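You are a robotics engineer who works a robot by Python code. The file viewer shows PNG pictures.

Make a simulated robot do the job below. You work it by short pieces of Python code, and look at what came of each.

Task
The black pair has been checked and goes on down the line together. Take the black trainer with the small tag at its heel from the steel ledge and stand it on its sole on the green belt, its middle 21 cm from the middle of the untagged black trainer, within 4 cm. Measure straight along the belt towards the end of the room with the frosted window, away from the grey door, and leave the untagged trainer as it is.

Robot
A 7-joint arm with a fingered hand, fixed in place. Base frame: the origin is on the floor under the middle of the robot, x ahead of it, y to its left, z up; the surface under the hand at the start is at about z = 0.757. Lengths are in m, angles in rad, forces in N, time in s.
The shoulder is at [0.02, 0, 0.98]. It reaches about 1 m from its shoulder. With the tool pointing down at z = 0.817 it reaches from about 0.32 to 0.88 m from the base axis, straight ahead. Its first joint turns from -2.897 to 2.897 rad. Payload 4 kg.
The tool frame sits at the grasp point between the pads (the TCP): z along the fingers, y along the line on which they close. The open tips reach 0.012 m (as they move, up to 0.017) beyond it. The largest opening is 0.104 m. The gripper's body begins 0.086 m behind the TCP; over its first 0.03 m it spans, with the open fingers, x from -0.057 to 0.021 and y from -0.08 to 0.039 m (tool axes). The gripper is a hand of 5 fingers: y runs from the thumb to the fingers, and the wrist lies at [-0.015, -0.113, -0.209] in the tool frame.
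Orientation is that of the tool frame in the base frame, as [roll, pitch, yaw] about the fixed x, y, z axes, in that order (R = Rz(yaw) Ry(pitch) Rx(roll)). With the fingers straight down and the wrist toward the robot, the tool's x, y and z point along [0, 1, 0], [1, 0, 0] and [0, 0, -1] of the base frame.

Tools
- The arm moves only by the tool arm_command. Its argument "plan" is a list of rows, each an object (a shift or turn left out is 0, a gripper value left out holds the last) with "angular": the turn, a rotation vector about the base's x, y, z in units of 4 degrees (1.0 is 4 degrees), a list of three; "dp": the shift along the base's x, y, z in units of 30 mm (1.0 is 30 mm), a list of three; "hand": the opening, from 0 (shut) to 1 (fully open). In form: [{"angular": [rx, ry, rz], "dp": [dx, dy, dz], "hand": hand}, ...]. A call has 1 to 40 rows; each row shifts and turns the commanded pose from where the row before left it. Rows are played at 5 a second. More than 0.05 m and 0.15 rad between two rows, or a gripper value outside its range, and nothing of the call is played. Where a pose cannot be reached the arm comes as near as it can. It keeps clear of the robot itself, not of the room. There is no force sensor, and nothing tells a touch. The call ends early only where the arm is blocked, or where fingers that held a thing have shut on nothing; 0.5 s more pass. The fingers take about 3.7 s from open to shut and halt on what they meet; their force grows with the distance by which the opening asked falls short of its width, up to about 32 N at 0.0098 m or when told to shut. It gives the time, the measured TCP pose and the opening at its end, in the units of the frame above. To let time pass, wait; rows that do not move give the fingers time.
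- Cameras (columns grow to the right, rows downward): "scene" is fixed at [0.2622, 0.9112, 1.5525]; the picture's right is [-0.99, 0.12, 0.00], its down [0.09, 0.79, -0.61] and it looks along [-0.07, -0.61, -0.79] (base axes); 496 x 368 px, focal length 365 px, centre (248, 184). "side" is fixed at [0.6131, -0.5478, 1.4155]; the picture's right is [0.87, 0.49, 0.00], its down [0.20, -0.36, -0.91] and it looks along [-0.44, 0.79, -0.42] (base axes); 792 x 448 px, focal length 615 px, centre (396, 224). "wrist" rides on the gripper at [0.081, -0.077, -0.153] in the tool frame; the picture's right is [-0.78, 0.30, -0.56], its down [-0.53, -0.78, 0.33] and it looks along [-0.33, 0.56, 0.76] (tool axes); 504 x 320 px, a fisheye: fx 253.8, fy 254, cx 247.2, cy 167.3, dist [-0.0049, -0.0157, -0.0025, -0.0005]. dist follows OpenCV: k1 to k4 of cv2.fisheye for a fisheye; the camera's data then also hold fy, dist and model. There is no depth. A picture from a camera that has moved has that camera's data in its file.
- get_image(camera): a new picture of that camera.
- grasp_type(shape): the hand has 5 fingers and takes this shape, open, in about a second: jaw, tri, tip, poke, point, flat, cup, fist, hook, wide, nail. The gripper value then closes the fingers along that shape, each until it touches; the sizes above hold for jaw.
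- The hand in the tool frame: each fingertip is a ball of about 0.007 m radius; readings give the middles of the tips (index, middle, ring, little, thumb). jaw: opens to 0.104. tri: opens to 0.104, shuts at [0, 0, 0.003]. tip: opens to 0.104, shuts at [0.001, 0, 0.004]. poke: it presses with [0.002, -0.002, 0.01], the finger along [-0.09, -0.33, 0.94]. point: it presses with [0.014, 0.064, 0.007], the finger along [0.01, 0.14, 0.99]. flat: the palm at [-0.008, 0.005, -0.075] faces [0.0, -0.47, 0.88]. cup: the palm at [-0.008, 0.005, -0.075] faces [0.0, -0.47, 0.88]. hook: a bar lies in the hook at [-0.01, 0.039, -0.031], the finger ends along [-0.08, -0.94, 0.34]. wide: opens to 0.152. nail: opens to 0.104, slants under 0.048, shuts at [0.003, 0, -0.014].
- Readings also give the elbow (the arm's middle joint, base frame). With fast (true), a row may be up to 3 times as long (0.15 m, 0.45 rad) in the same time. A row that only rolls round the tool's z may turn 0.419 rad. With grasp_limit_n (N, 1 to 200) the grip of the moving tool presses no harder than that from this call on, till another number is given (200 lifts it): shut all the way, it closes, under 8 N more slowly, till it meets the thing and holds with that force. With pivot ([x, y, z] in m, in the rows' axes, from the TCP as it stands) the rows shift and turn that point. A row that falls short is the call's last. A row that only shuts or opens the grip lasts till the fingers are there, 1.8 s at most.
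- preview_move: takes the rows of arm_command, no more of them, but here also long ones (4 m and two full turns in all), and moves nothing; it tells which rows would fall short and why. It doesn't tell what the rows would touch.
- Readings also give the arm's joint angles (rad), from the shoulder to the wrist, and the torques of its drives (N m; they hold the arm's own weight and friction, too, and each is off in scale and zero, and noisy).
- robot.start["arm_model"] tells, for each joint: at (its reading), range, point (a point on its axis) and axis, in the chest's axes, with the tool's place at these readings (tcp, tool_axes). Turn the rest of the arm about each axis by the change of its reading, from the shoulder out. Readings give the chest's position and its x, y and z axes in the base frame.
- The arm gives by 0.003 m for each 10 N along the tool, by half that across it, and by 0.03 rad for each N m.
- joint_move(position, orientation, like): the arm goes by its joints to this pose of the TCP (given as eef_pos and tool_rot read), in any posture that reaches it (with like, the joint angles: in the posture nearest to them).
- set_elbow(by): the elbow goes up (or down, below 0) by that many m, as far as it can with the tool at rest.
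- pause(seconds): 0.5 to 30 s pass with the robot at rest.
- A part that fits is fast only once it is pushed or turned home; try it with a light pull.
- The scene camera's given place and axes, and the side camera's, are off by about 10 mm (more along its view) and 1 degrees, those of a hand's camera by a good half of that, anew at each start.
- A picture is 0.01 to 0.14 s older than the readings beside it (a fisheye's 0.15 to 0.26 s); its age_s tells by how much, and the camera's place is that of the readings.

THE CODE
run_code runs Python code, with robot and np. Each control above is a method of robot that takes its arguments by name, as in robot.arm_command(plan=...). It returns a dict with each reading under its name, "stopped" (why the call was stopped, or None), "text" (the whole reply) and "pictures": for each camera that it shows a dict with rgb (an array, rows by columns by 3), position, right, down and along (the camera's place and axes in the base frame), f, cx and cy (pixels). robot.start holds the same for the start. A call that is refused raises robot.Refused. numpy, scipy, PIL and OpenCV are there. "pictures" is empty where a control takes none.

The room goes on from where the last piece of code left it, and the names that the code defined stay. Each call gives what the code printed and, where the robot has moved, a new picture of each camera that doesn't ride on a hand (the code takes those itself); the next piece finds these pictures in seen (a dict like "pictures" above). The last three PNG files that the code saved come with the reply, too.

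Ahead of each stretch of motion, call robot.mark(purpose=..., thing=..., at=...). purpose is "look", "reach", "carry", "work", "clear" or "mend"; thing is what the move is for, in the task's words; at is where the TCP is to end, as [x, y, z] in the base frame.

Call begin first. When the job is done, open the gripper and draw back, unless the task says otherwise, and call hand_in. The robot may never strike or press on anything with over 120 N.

Request:
begin()

```text
The code runs in /workdir/runs/start0.
time_s: 0.0
eef_pos: [0.3441, 0.377, 1.0254]
tool_rot: [3.141, -0.001, 1.572]
finger_gap: 0.1036
shape: jaw
fingertips: [[0.0063, 0.0574, 0.0038], [-0.0107, 0.0586, 0.0041], [-0.0273, 0.0593, -0.0003], [-0.0431, 0.0561, -0.0191], [-0.0005, -0.0592, 0.0024]]
joint angles: [-1.939, 0.276, -1.061, 1.74, -0.349, 0.894, 1.112]
joint torques: [-0.52, -9.25, -2.4, -9.34, -0.57, -0.34, -0.02]
elbow: [-0.0145, 0.0981, 1.346]
chest position: [-0.0002, -0.0013, 0.9801]
chest axes: [[1.0, 0.0, 0.0], [0.0, 1.0, 0.0], [0.0, 0.0, 1.0]]
at 0 s; pictures: scene, side
```

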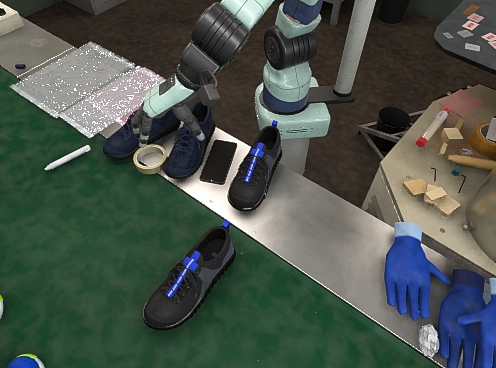

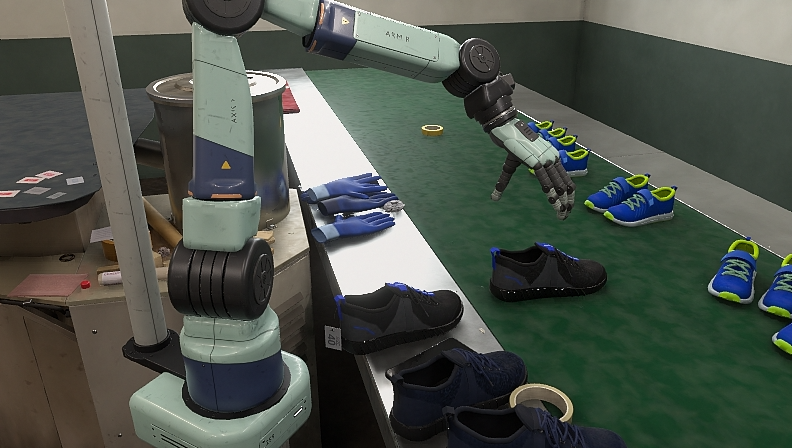

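```python
from PIL import Image
print(robot.start.keys())
print(robot.start['arm_model'])
P={}
for c in ['scene','side','wrist']:
    r=robot.get_image(camera=c)
    p=r['pictures'][c]; P[c]=p
    print(c,{k:v for k,v in p.items() if k!='rgb'})
    im=Image.fromarray(p['rgb']); im=im.resize((im.width*2,im.height*2),Image.LANCZOS); im.save(c+'0.png')
```

```text
dict_keys(['stopped', 'text', 'time_s', 'eef_pos', 'tool_rot', 'finger_gap', 'shape', 'fingertips', 'joint angles', 'joint torques', 'elbow', 'chest position', 'chest axes', 'pictures', 'arm_model'])
{'at': [-1.93871, 0.27576, -1.06133, 1.73992, -0.34854, 0.89308, 1.11195], 'range': [[-2.86234, 2.86234], [-1.46608, 2.05949], [-2.56563, 2.56563], [0.03491, 2.6529], [-2.86234, 2.86234], [-2.00713, 2.00713], [-3.00197, 3.00197]], 'point': [[0.02, 0.0, -0.19], [0.02, 0.0, 0.0], [0.0088, 0.029, 0.1097], [-0.0172, 0.0965, 0.3657], [0.0622, 0.1814, 0.3301], [0.2309, 0.3619, 0.2544], [0.2731, 0.362, 0.1985]], 'axis': [[0.0, 0.0, -1.0], [-0.933, -0.3598, 0.0], [-0.0979, 0.254, 0.9622], [-0.7573, 0.6083, -0.2376], [0.653, 0.6985, -0.2928], [-0.7159, 0.443, -0.5397], [0.6021, 0.0002, -0.7984]], 'slides': [False, False, False, False, False, False, False], 'tcp': [0.3445, 0.377, 0.0452], 'tool_axes': [[0.0, 1.0, 0.0002], [1.0, 0.0, 0.0003], [0.0003, 0.0002, -1.0]]}
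scene {'position': array([0.2622, 0.9112, 1.5525]), 'right': array([-0.9933,  0.1152,  0.    ]), 'down': array([ 0.0913,  0.7874, -0.6096]), 'along': array([-0.0702, -0.6056, -0.7927]), 'f': 364.7, 'cx': 248.0, 'cy': 184.0, 'age_s': 0.082}
side {'position': array([ 0.6131, -0.5478,  1.4155]), 'right': array([0.8741, 0.4858, 0.    ]), 'down': array([ 0.2026, -0.3646, -0.9089]), 'along': array([-0.4415,  0.7944, -0.4171]), 'f': 615.4, 'cx': 396.0, 'cy': 224.0, 'age_s': 0.085}
wrist {'position': array([0.2684, 0.4578, 1.177 ]), 'right': array([ 0.2955, -0.7767,  0.5562]), 'down': array([-0.7779, -0.5336, -0.3319]), 'along': array([ 0.5545, -0.3346, -0.7619]), 'f': 253.8, 'cx': 247.2, 'cy': 167.3, 'fy': 254.0, 'dist': array([-0.0049, -0.0157, -0.0025, -0.0005]), 'model': 'fisheye', 'age_s': 0.163}
at 0 s; pictures: scene0.png, side0.png, wrist0.png
```

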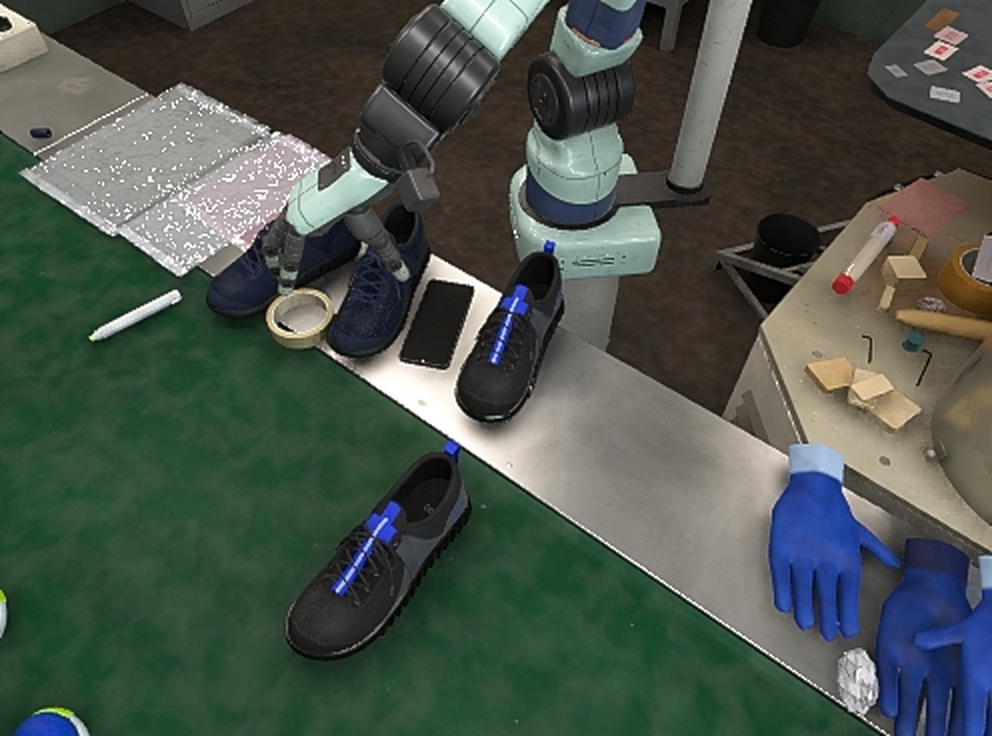

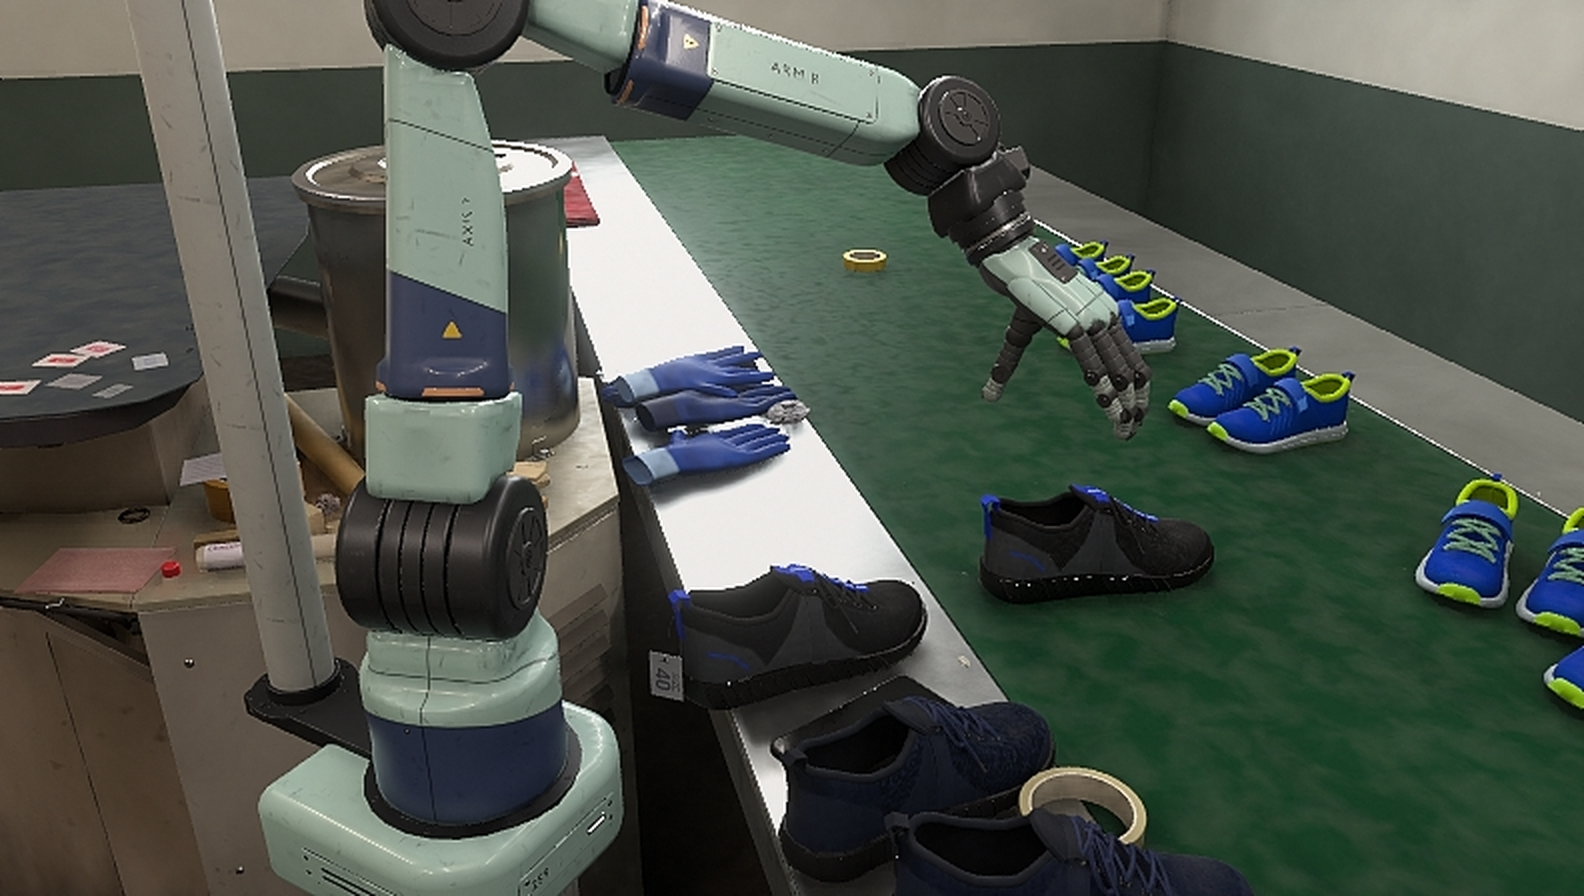

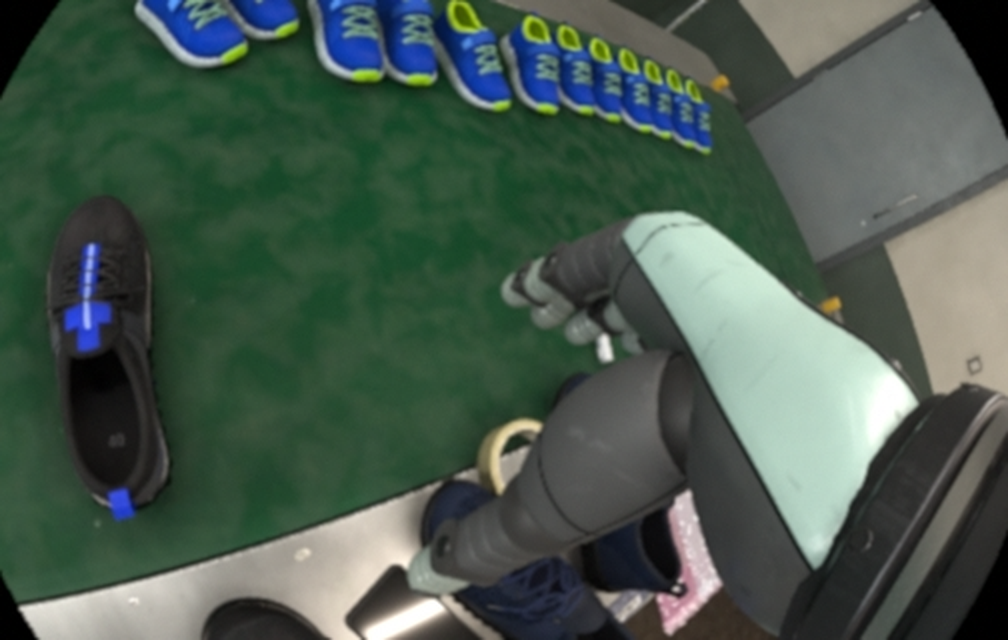

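```python
import cv2
def ray(p,u,v):
    if p.get('model')=='fisheye':
        K=np.array([[p['f'],0,p['cx']],[0,p['fy'],p['cy']],[0,0,1.]])
        xd=(u-p['cx'])/p['f']; yd=(v-p['cy'])/p['fy']; td=np.hypot(xd,yd); t=td; k=p['dist']
        for _ in range(30):
            t=td/(1+k[0]*t**2+k[1]*t**4+k[2]*t**6+k[3]*t**8)
        d=np.array([np.sin(t)*xd/td,np.sin(t)*yd/td,np.cos(t)])
    else:
        d=np.array([(u-p['cx'])/p['f'],(v-p['cy'])/p['f'],1])
    w=d[0]*p['right']+d[1]*p['down']+d[2]*p['along']
    return w/np.linalg.norm(w)
def hit(p,u,v,z=0.757):
    d=ray(p,u,v); return p['position']+d*(z-p['position'][2])/d[2]
def proj(p,X):
    d=np.array(X)-p['position']; x,y,z=d@p['right'],d@p['down'],d@p['along']
    if p.get('model')=='fisheye':
        r=np.hypot(x,y); t=np.arctan2(r,z); k=p['dist']; td=t*(1+k[0]*t**2+k[1]*t**4+k[2]*t**6+k[3]*t**8)
        return np.array([p['cx']+p['f']*td*x/r,p['cy']+p['fy']*td*y/r])
    return np.array([p['cx']+p['f']*x/z,p['cy']+p['f']*y/z])
def tri(obs):
    A=np.zeros((3,3));b=np.zeros(3)
    for p,u,v in obs:
        d=ray(p,u,v);M=np.eye(3)-np.outer(d,d);A+=M;b+=M@p['position']
    X=np.linalg.solve(A,b)
    return X,[np.round(proj(p,X)-[u,v],1) for p,u,v in obs]
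np.set_printoptions(precision=4,suppress=True)
S,D,W=P['scene'],P['side'],P['wrist']
print('door',ray(W,430,65))
print('edge scene',[hit(S,u/2,v/2) for u,v in [(330,358),(460,442),(660,578),(880,730)]])
print('edge side',[hit(D,u/2,v/2) for u,v in [(608,140),(750,343),(900,550),(1005,695)]])
print('edge wrist',[hit(W,u/2,v/2) for u,v in [(22,604),(200,560),(420,488)]])
def crop(p,box,s,name):
    im=Image.fromarray(p['rgb']).crop(box); im=im.resize((im.width*s,im.height*s),Image.BICUBIC)
    a=np.array(im).astype(float)/255; a=a**0.6
    a=(a*255).astype(np.uint8).copy()
    for u in range((box[0]//10+1)*10,box[2],10):
        x=int((u-box[0]+.5)*s); cv2.line(a,(x,0),(x,8),(255,255,0),1)
        if u%20==0: cv2.putText(a,str(u),(x-12,22),0,.4,(255,255,0),1)
    for v in range((box[1]//10+1)*10,box[3],10):
        y=int((v-box[1]+.5)*s); cv2.line(a,(0,y),(8,y),(255,255,0),1)
        if v%20==0: cv2.putText(a,str(v),(10,y+4),0,.4,(255,255,0),1)
    Image.fromarray(a).save(name)
crop(S,(130,105,310,345),5,'a.png')
crop(D,(310,230,630,390),5,'b.png')
crop(W,(0,80,220,320),4,'c.png')
```

```text
door [ 0.8449 -0.5341 -0.0312]
edge scene [array([0.419 , 0.2594, 0.757 ]), array([0.2511, 0.4165, 0.757 ]), array([0.0426, 0.6212, 0.757 ]), array([-0.1357,  0.7992,  0.757 ])]
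edge side [array([-1.5496,  2.2751,  0.757 ]), array([-0.3344,  1.0209,  0.757 ]), array([0.1477, 0.5311, 0.757 ]), array([0.339 , 0.3368, 0.757 ])]
edge wrist [array([0.1179, 0.5582, 0.757 ]), array([0.2415, 0.4361, 0.757 ]), array([0.3855, 0.2883, 0.757 ])]
at 0 s; pictures: a.png, b.png, c.png
```

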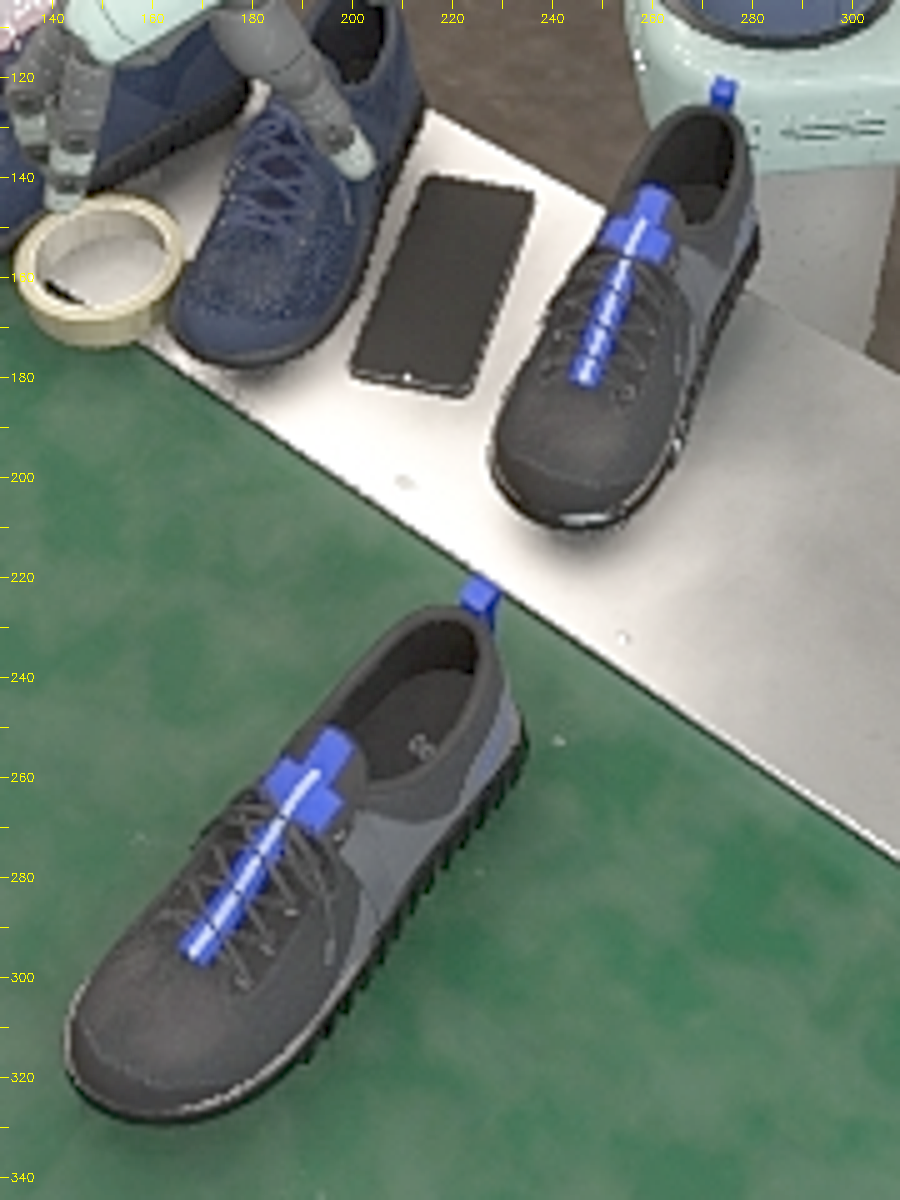

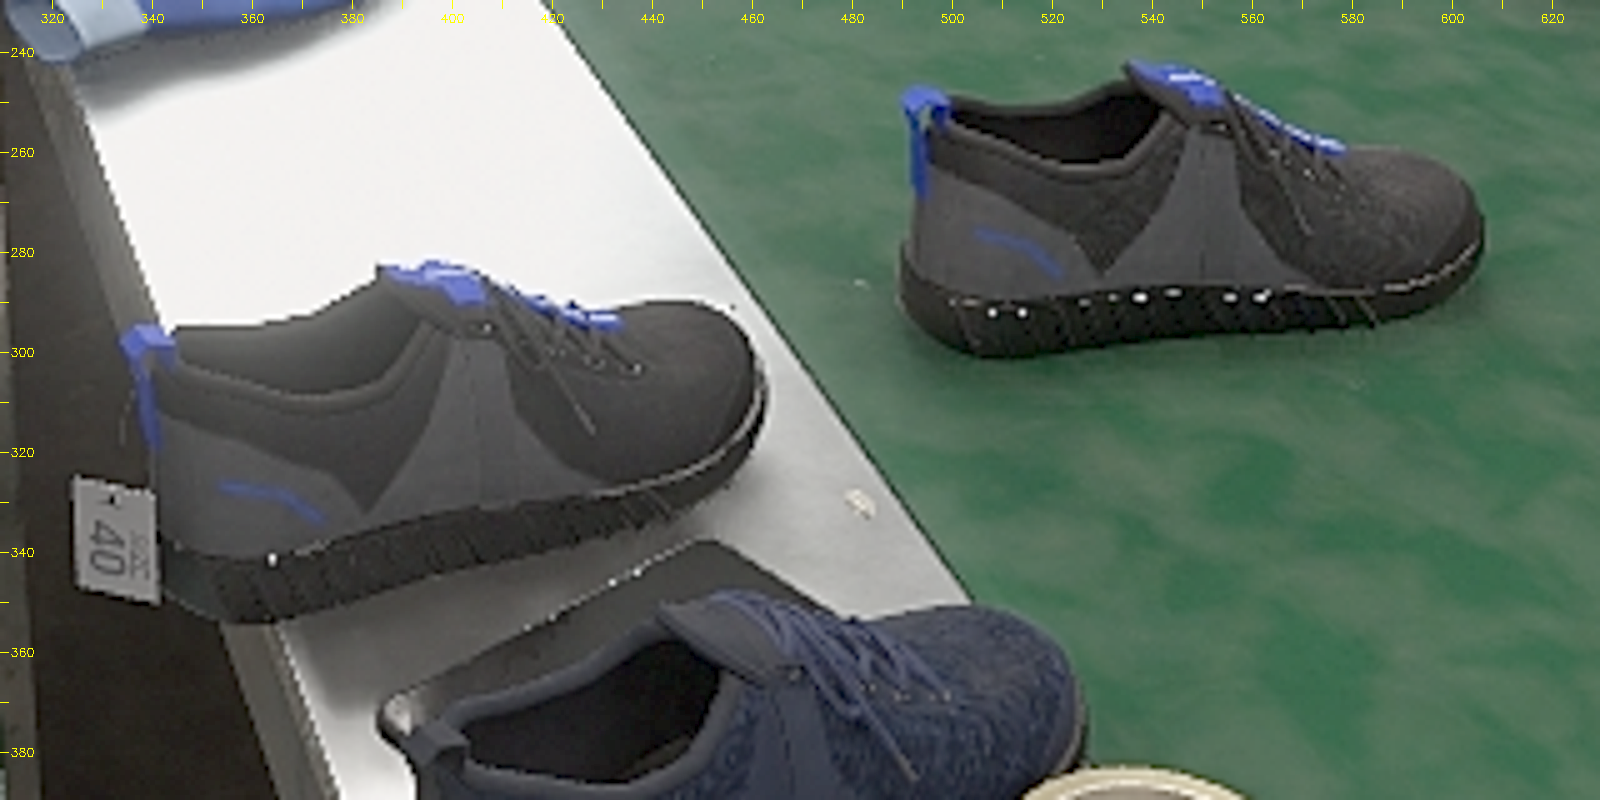

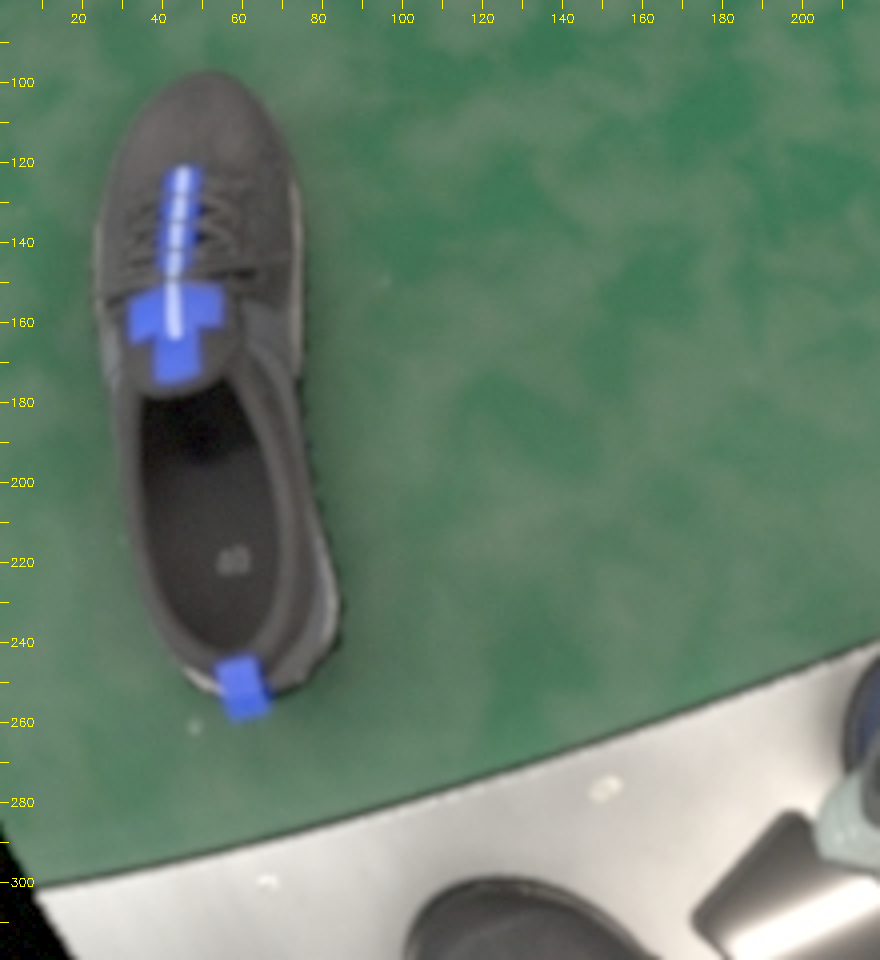

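```python
from scipy.spatial.transform import Rotation as Rot
from scipy.optimize import least_squares
F={
'u_tab':{'S':(225.5,223.5),'D':(494.3,248.5),'W':(60.5,253.2)},
'u_tong':{'S':(197.1,250.5),'D':(536.1,242.7),'W':(43.75,175)},
'u_w':{'S':(192.7,258.9),'D':(543.5,244.7),'W':(43.2,163.7)},
'u_end':{'S':(168.1,295.9),'D':(578.1,259.1),'W':(45.5,121.5)},
't_tab':{'S':(274.3,122.1),'D':(338.7,296.5)},
't_tong':{'S':(260.9,141.7),'D':(386.5,283.9)},
't_w':{'S':(258.3,148.1),'D':(394.5,283.9)},
't_end':{'S':(246.5,181.1),'D':(433.5,293.7)},
'm1':{'S':(210.3,200.9),'D':(481.5,329.9),'W':(150.7,276.7)},
'm2':{'S':(254.1,231.9),'W':(66.2,299.7)},
'm3':{'S':(241.1,252.7),'D':(481.5,286.1),'W':(48.2,261.2)},
}
C={'S':S,'D':D,'W':W}
for k,o in F.items():
    print(k,*tri([(C[c],*uv) for c,uv in o.items()]))
st=robot.start
R0=Rot.from_euler('xyz',st['tool_rot']).as_matrix(); p0=np.array(st['eef_pos'])
tips=np.array(st['fingertips'])@R0.T+p0
for c,box,nm in [(S,(120,90,230,170),'a.png'),(D,(470,140,600,230),'b.png'),(W,(180,110,340,310),'c.png')]:
    s=8 if c is not W else 5
    crop(c,box,s,nm); a=np.array(Image.open(nm))
    for t in tips:
        u,v=proj(c,t); print(u,v); cv2.circle(a,(int((u-box[0]+.5)*s),int((v-box[1]+.5)*s)),4,(255,0,0),-1)
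    Image.fromarray(a).save(nm)
```

```text
u_tab [0.257  0.4933 0.8677] [array([2.8, 0.8]), array([ 0.4, -1.1]), array([ 4.3, -2.7])]
u_tong [0.3213 0.5558 0.8708] [array([2.5, 2. ]), array([ 0.2, -1.9]), array([ 5.6, -0.7])]
u_w [0.3328 0.5689 0.8627] [array([2. , 1.7]), array([-0. , -1.6]), array([ 4.6, -0.6])]
u_end [0.3921 0.6246 0.8197] [array([0.6, 2.1]), array([-0.8, -1.7]), array([3.5, 0.5])]
t_tab [0.1014 0.1842 0.8707] [array([ 1.6, -1.2]), array([2.8, 1.6])]
t_tong [0.1501 0.2573 0.8731] [array([ 1. , -0.7]), array([1.7, 0.8])]
t_w [0.1581 0.2729 0.8671] [array([ 1.3, -0.8]), array([2.1, 1. ])]
t_end [0.1988 0.3436 0.8231] [array([ 0.6, -0.3]), array([0.8, 0.3])]
m1 [0.2907 0.3604 0.7663] [array([2.6, 1.5]), array([ 1. , -0.9]), array([ 4.2, -1.5])]
m2 [0.1931 0.4725 0.789 ] [array([ 1.4, -0.6]), array([ 0.4, -2.4])]
m3 [0.2277 0.5163 0.7636] [array([2.2, 1.5]), array([ 0.6, -1.6]), array([ 4.2, -0.5])]
148.59176734915104 144.42905407142274
148.43442756917767 138.55105113384977
148.02340175480123 131.29935508795097
148.00114095711004 119.0536868583721
206.63826009780263 136.71870205857002
560.9822580421469 208.94684586431654
558.8163140413967 212.94645792520058
556.6667930184742 214.1790005772525
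553.0893047995227 206.2353972878619
491.6668598540687 196.44602626248007
259.7169252146661 152.98618857534157
274.45068480970855 162.74161553074103
291.2240180461633 170.42860470984454
317.6405791577886 175.9134611315012
220.6472393457213 290.67163086217516
at 0 s; pictures: a.png, b.png, c.png
```

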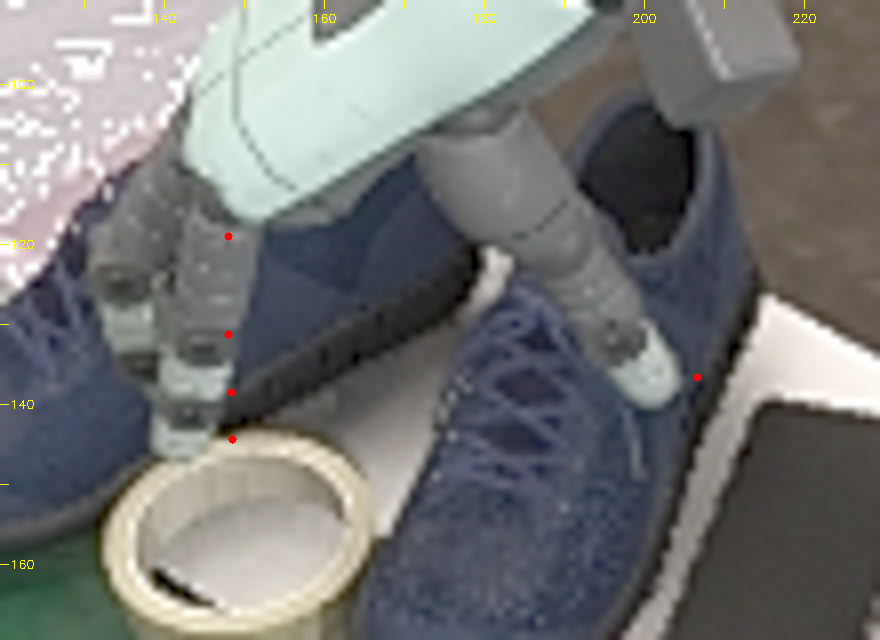

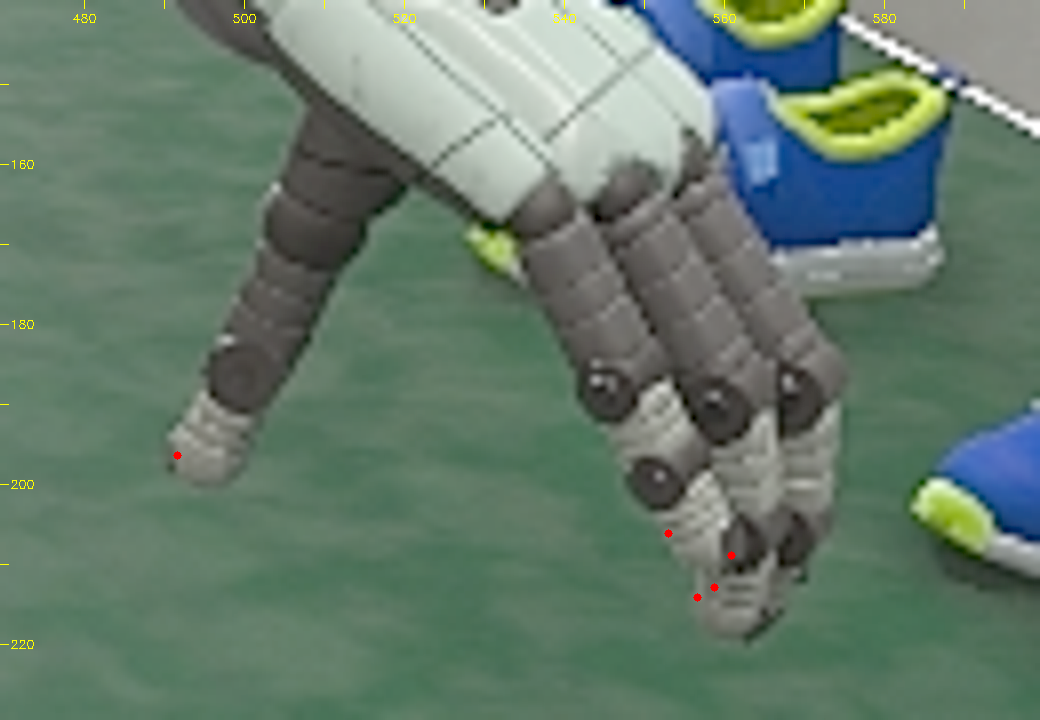

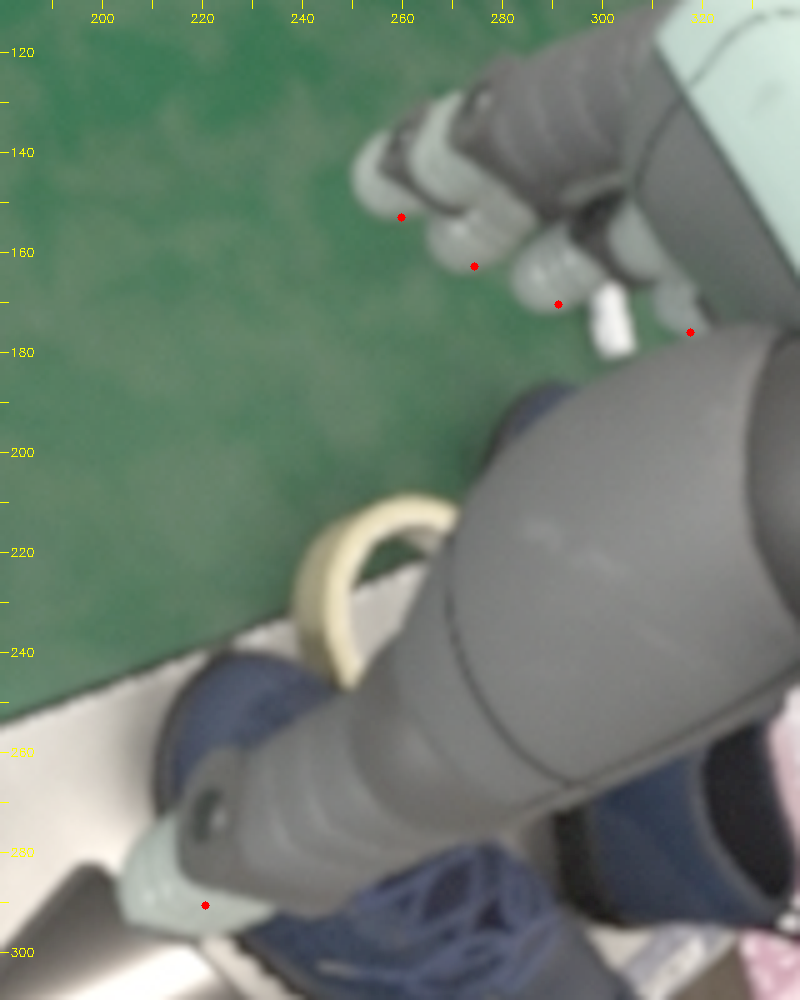

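```python
KN=[('S',tips[4],(201,136.8)),('S',tips[0],(142.4,143.9)),('D',tips[4],(495.4,196)),('D',tips[2],(561.4,215.1)),('D',tips[3],(557.6,206.4)),
('W',tips[0],(258.1,145.1)),('W',tips[1],(272.9,155.9)),('W',tips[2],(289.9,163.9)),('W',tips[4],(216.5,283.9))]
def adj(p,x):
    q=dict(p); B=np.array([p['right'],p['down'],p['along']]).T
    B2=B@Rot.from_rotvec(x[3:]).as_matrix()
    q['position']=p['position']+B@x[:3]; q['right'],q['down'],q['along']=B2.T
    return q
names=list(F)
X0=np.array([tri([(C[c],*uv) for c,uv in F[k].items()])[0] for k in names])
def res(x):
    cs={c:adj(C[c],x[6*i:6*i+6]) for i,c in enumerate('SDW')}
    X=x[18:].reshape(-1,3); r=[]
    for i,s in enumerate([1,1,.55]):
        r+=list(x[6*i:6*i+6]/(s*np.array([.007,.007,.012,.012,.012,.012])))
    for k,Xi in zip(names,X):
        for c,uv in F[k].items(): r+=list((proj(cs[c],Xi)-uv)/0.8)
        if k[0]=='m': r.append((Xi[2]-0.757)/0.004)
    for c,Xi,uv in KN: r+=list((proj(cs[c],Xi)-uv)/(1.0 if c!='W' else 1.5))
    return np.array(r)
sol=least_squares(res,np.r_[np.zeros(18),X0.ravel()])
print(sol.cost,sol.x[:18].reshape(3,6))
cal={c:sol.x[6*i:6*i+6] for i,c in enumerate('SDW')}
S2,D2,W2=[adj(C[c],cal[c]) for c in 'SDW']
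X=dict(zip(names,sol.x[18:].reshape(-1,3)))
for k in X: print(k,X[k])
for s in 'ut':
    d=X[s+'_end']-X[s+'_tab']; print(s,np.linalg.norm(d[:2]),np.degrees(np.arctan2(d[1],d[0])))
for cam,pts in [(S2,[(330,358),(460,442),(660,578),(880,730)]),(D2,[(1005,695),(900,550),(750,343),(608,140)]),(W2,[(420,488),(200,560),(22,604)])]:
    e=np.array([hit(cam,u/2-.25,v/2-.25) for u,v in pts]); d=e[-1]-e[0]; print(e[:,:2].tolist(),np.degrees(np.arctan2(d[1],d[0])))
print('phone',[hit(S2,130+x/5-.5,105+y/5-.5,0.765) for x,y in [(424,175),(536,190),(470,392),(352,370)]])
print('toe u',hit(W2,52,97.5,0.785),hit(S2,147,324,0.785),'toe t',hit(S2,240,208.5,0.785),hit(W2,122,299,0.785))
```

```text
10.259779007393636 [[ 0.0049 -0.0016 -0.0105 -0.0055  0.0115  0.0049]
 [-0.0013 -0.0011 -0.0004 -0.0023 -0.0055 -0.0053]
 [ 0.0014  0.0054  0.0031 -0.0031  0.0017 -0.0035]]
u_tab [0.2488 0.491  0.8625]
u_tong [0.3139 0.555  0.8659]
u_w [0.3257 0.5678 0.8577]
u_end [0.3856 0.624  0.8147]
t_tab [0.0864 0.1871 0.8653]
t_tong [0.1368 0.2604 0.868 ]
t_w [0.1447 0.276  0.862 ]
t_end [0.1867 0.3472 0.8175]
m1 [0.2826 0.3586 0.7615]
m2 [0.1806 0.4656 0.7594]
m3 [0.2191 0.5158 0.7566]
u 0.19085562710488854 44.17794801184912
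t 0.1889215682599517 57.94375715651297
[[0.4048231439924208, 0.26381550400405707], [0.2375484192930415, 0.42257188756065583], [0.028833776671952388, 0.6304373201441259], [-0.15063642973192265, 0.8122629608461823]] 135.36394305698045
[[0.33309802239895553, 0.3337398159959839], [0.14082490945072007, 0.5256011447194433], [-0.34214240506305127, 1.007312719533983], [-1.5482083870409178, 2.2296549387346234]] 134.77840499011768
[[0.3817275004784755, 0.2833647028504934], [0.23869621961783558, 0.4299255266727913], [0.11598170402670024, 0.5510297861001744]] 134.79384267772397
phone [array([0.2566, 0.1364, 0.765 ]), array([0.1907, 0.1569, 0.765 ]), array([0.2432, 0.3045, 0.765 ]), array([0.3068, 0.2812, 0.765 ])]
toe u [0.437  0.6606 0.785 ] [0.4319 0.6669 0.785 ] toe t [0.2089 0.4067 0.785 ] [0.2298 0.3906 0.785 ]
at 0 s; pictures: none, as the robot has not moved
```

```python
def frame(s):
    d=X[s+'_end']-X[s+'_tab']; d[2]=0; d/=np.linalg.norm(d); n=np.array([-d[1],d[0],0]); o=X[s+'_tab'].copy(); o[2]=0.757
    return o,np.array([d,n,[0,0,1]])
ou,Bu=frame('u'); ot,Bt=frame('t')
def loc(s,Xw): o,B=(ou,Bu) if s=='u' else (ot,Bt); return B@(Xw-o)
wc=lambda x,y:(x/4-.5,80+y/4-.5)
print('sole edge')
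for x,y in [(212,72),(270,115),(295,185),(301,250),(301,330),(302,380),(312,480),(330,560),(337,620),(310,675),(185,665),(105,370),(97,300),(97,235),(115,160),(160,95)]:
    print((x,y),loc('u',hit(W2,*wc(x,y),0.785)))
print('collar')
for x,y in [(245,350),(275,420),(295,520),(295,600),(260,660),(165,620),(135,540),(122,450),(122,380)]:
    print((x,y),loc('u',hit(W2,*wc(x,y),0.842)))
def hitplane(p,u,v,s,n0):
    o,B=(ou,Bu) if s=='u' else (ot,Bt); d=B@ray(p,u,v); c=B@(p['position']-o); return c+d*(n0-c[1])/d[1]
dc=lambda x,y:(310+x/5-.5,230+y/5-.5)
print('side view, tagged')
for x,y,n in [(310,400,-.03),(380,385,-.028),(420,325,-.022),(445,340,-.022),(500,340,-.022),(365,512,-.037),(600,485,-.045),(490,500,-.04),(490,560,-.04),(280,618,-.036),(280,555,-.036)]:
    print((x,y),hitplane(D2,*dc(x,y),'t',n))
def ortho(p,s,z,name):
    o,B=(ou,Bu) if s=='u' else (ot,Bt)
    a=np.arange(-.03,.29,.0004); b=np.arange(.08,-.08,-.0004)
    A,Bb=np.meshgrid(a,b); Pw=o+A[...,None]*B[0]+Bb[...,None]*B[1]+z*B[2]
    d=Pw-p['position']; x,y,zz=d@p['right'],d@p['down'],d@p['along']
    if p.get('model')=='fisheye':
        r=np.hypot(x,y); t=np.arctan2(r,zz); k=p['dist']; td=t*(1+k[0]*t**2+k[1]*t**4+k[2]*t**6+k[3]*t**8)
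        U=p['cx']+p['f']*td*x/r; V=p['cy']+p['fy']*td*y/r
    else: U=p['cx']+p['f']*x/zz; V=p['cy']+p['f']*y/zz
    im=cv2.remap(p['rgb'],U.astype('f4'),V.astype('f4'),cv2.INTER_CUBIC)
    im=((im/255.)**.6*255).astype(np.uint8)
    for t in np.arange(0,.281,.02):
        x=int((t+.03)/.0004); cv2.line(im,(x,0),(x,10),(255,255,0)); cv2.putText(im,'%d'%round(t*100),(x-8,24),0,.4,(255,255,0))
        for n in np.arange(-.06,.061,.02): cv2.circle(im,(x,int((.08-n)/.0004)),1,(255,0,0),-1)
    return im
Image.fromarray(np.vstack([ortho(W2,'u',.028,''),ortho(S2,'u',.028,''),ortho(S2,'t',.03,'')])).save('a.png')
```

```text
sole edge
(212, 72) [ 0.2531 -0.0105  0.028 ]
(270, 115) [ 0.2275 -0.0376  0.028 ]
(295, 185) [ 0.1928 -0.0471  0.028 ]
(301, 250) [ 0.1637 -0.047   0.028 ]
(301, 330) [ 0.1307 -0.0429  0.028 ]
(302, 380) [ 0.1109 -0.0403  0.028 ]
(312, 480) [ 0.0727 -0.0371  0.028 ]
(330, 560) [ 0.0425 -0.0372  0.028 ]
(337, 620) [ 0.0209 -0.0341  0.028 ]
(310, 675) [ 0.004 -0.018  0.028]
(185, 665) [0.0173 0.0301 0.028 ]
(105, 370) [0.1292 0.0432 0.028 ]
(97, 300) [0.1577 0.0449 0.028 ]
(97, 235) [0.1851 0.0441 0.028 ]
(115, 160) [0.2174 0.0357 0.028 ]
(160, 95) [0.2453 0.0145 0.028 ]
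collar
(245, 350) [ 0.106  -0.0216  0.085 ]
(275, 420) [ 0.0812 -0.0286  0.085 ]
(295, 520) [ 0.0487 -0.029   0.085 ]
(295, 600) [ 0.0246 -0.0228  0.085 ]
(260, 660) [ 0.0092 -0.0061  0.085 ]
(165, 620) [0.0271 0.0231 0.085 ]
(135, 540) [0.0528 0.0281 0.085 ]
(122, 450) [0.0813 0.0278 0.085 ]
(122, 380) [0.1038 0.0248 0.085 ]
side view, tagged
(310, 400) [ 0.0464 -0.03    0.0855]
(380, 385) [ 0.0745 -0.028   0.082 ]
(420, 325) [ 0.0934 -0.022   0.0975]
(445, 340) [ 0.1034 -0.022   0.0885]
(500, 340) [ 0.1258 -0.022   0.082 ]
(365, 512) [ 0.0636 -0.037   0.0382]
(600, 485) [ 0.1551 -0.045   0.0248]
(490, 500) [ 0.1121 -0.04    0.0292]
(490, 560) [ 0.1125 -0.04    0.0033]
(280, 618) [ 0.0304 -0.036   0.0041]
(280, 555) [ 0.031  -0.036   0.0305]
at 0 s; pictures: a.png
```

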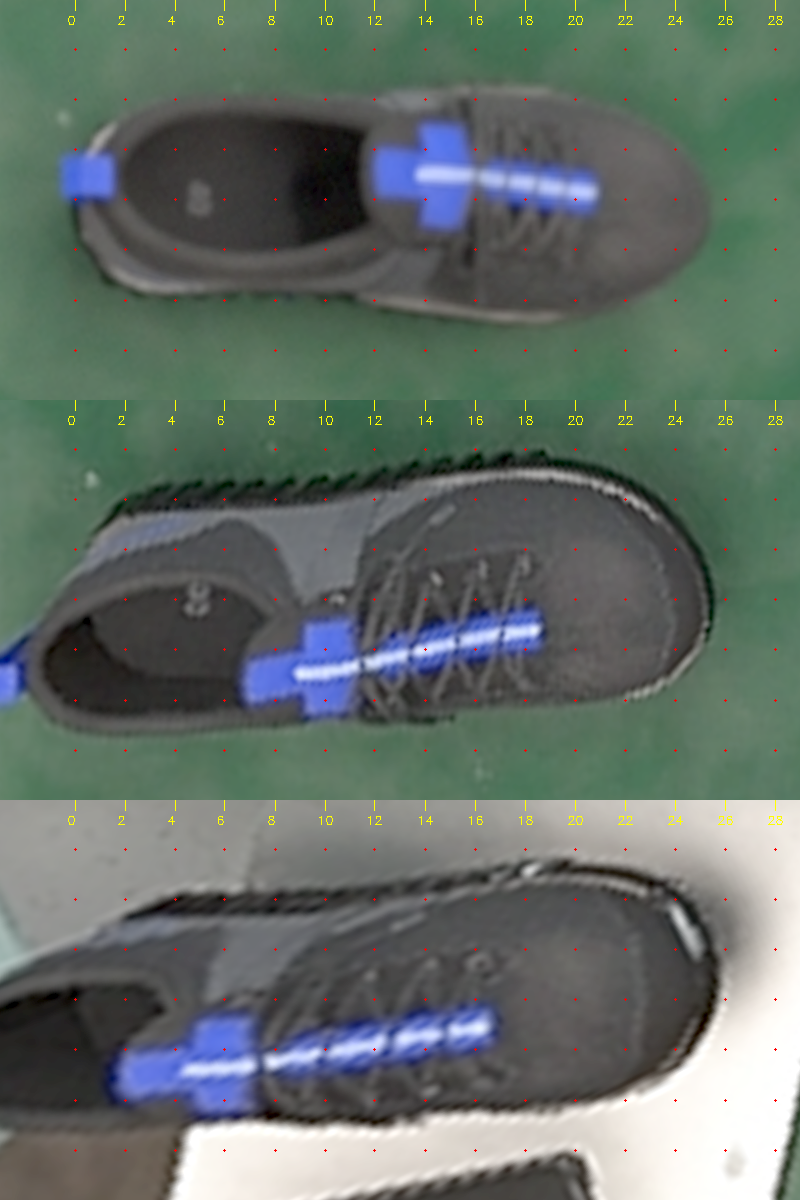

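```python
def projv(p,Pw):
    d=Pw-p['position']; x,y,zz=d@p['right'],d@p['down'],d@p['along']
    if p.get('model')=='fisheye':
        r=np.hypot(x,y); t=np.arctan2(r,zz); k=p['dist']; td=t*(1+k[0]*t**2+k[1]*t**4+k[2]*t**6+k[3]*t**8)
        return p['cx']+p['f']*td*x/r, p['cy']+p['fy']*td*y/r
    return p['cx']+p['f']*x/zz, p['cy']+p['f']*y/zz
def handprof(p,pos,R,x0=0):
    a=np.arange(-.12,.1,.0004); b=np.arange(-.14,.04,.0004); A,Bb=np.meshgrid(a,b)
    Pw=pos+x0*R[:,0]+A[...,None]*R[:,1]+Bb[...,None]*R[:,2]
    U,V=projv(p,Pw); im=cv2.remap(p['rgb'],U.astype('f4'),V.astype('f4'),cv2.INTER_CUBIC); im=((im/255.)**.6*255).astype(np.uint8)
    for y in np.arange(-.1,.09,.02):
        for z in np.arange(-.12,.03,.02): cv2.circle(im,(int((y+.12)/.0004),int((z+.14)/.0004)),2,(255,0,0),-1)
    h=0.052
    prof=[(.04,0),(.04,.028),(.037,.03),(.035,.05),(.030,.07),(.023,.088),(.012,.1),(0,.103)]
    pts=[(y,h-z) for y,z in prof]+[(-y,h-z) for y,z in prof[::-1]]
    cv2.polylines(im,[np.array([[(y+.12)/.0004,(z+.14)/.0004] for y,z in pts]).astype(np.int32)],False,(255,255,0),1)
    return im
Image.fromarray(np.hstack([handprof(S2,p0,R0,0.003),handprof(D2,p0,R0)])).save('a.png')
def Rtool(axis_deg):
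    a=np.radians(axis_deg); x=np.array([np.cos(a),np.sin(a),0]); z=np.array([0,0,-1.]); return np.array([x,np.cross(z,x),z]).T
def row(pa,Ra,pb,Rb,hand=None):
    r={'dp':((np.array(pb)-pa)/.03).tolist(),'angular':(np.degrees(Rot.from_matrix(Rb@Ra.T).as_rotvec())/4).tolist()}
    if hand is not None: r['hand']=float(hand)
    return r
sg=0.115
G=ot+sg*Bt[0]+[0,0,0.053]; RG=Rtool(58)
mid_u=ou+0.127*Bu[0]; bd=np.array([np.cos(np.radians(135)),np.sin(np.radians(135)),0])
mid_goal=mid_u+0.21*bd; RP=Rtool(45); PL=mid_goal+(sg-0.127)*RP[:,0]+[0,0,0.05]
print(G,mid_u,mid_goal,PL)
up=np.array([0,0,1.])
wp=[(p0,R0),(G+.12*up,RG),(G,RG),(G+.16*up,RG),((G+PL)/2+.16*up,Rtool(51)),(PL+.1*up,RP),(PL,RP),(PL+.16*up,RP)]
r=robot.preview_move(plan=[row(*wp[i],*wp[i+1]) for i in range(len(wp)-1)]); print(r['text'])
```

```text
[0.1475 0.2845 0.81  ] [0.3398 0.5795 0.757 ] [0.1913 0.728  0.757 ] [0.1829 0.7195 0.807 ]
would fall short: row 5, 6, 7 (row 5: joint 6 at its end (1 is at the shoulder); short by 0.051 m and 0.017 rad; no clear posture reaches the last pose from here)
fingertips at the last pose, as now bent (base frame): [[0.228, 0.683, 0.964], [0.217, 0.67, 0.963], [0.205, 0.658, 0.967], [0.193, 0.649, 0.986], [0.142, 0.761, 0.965]]
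at 0 s; pictures: scene, side, a.png
```

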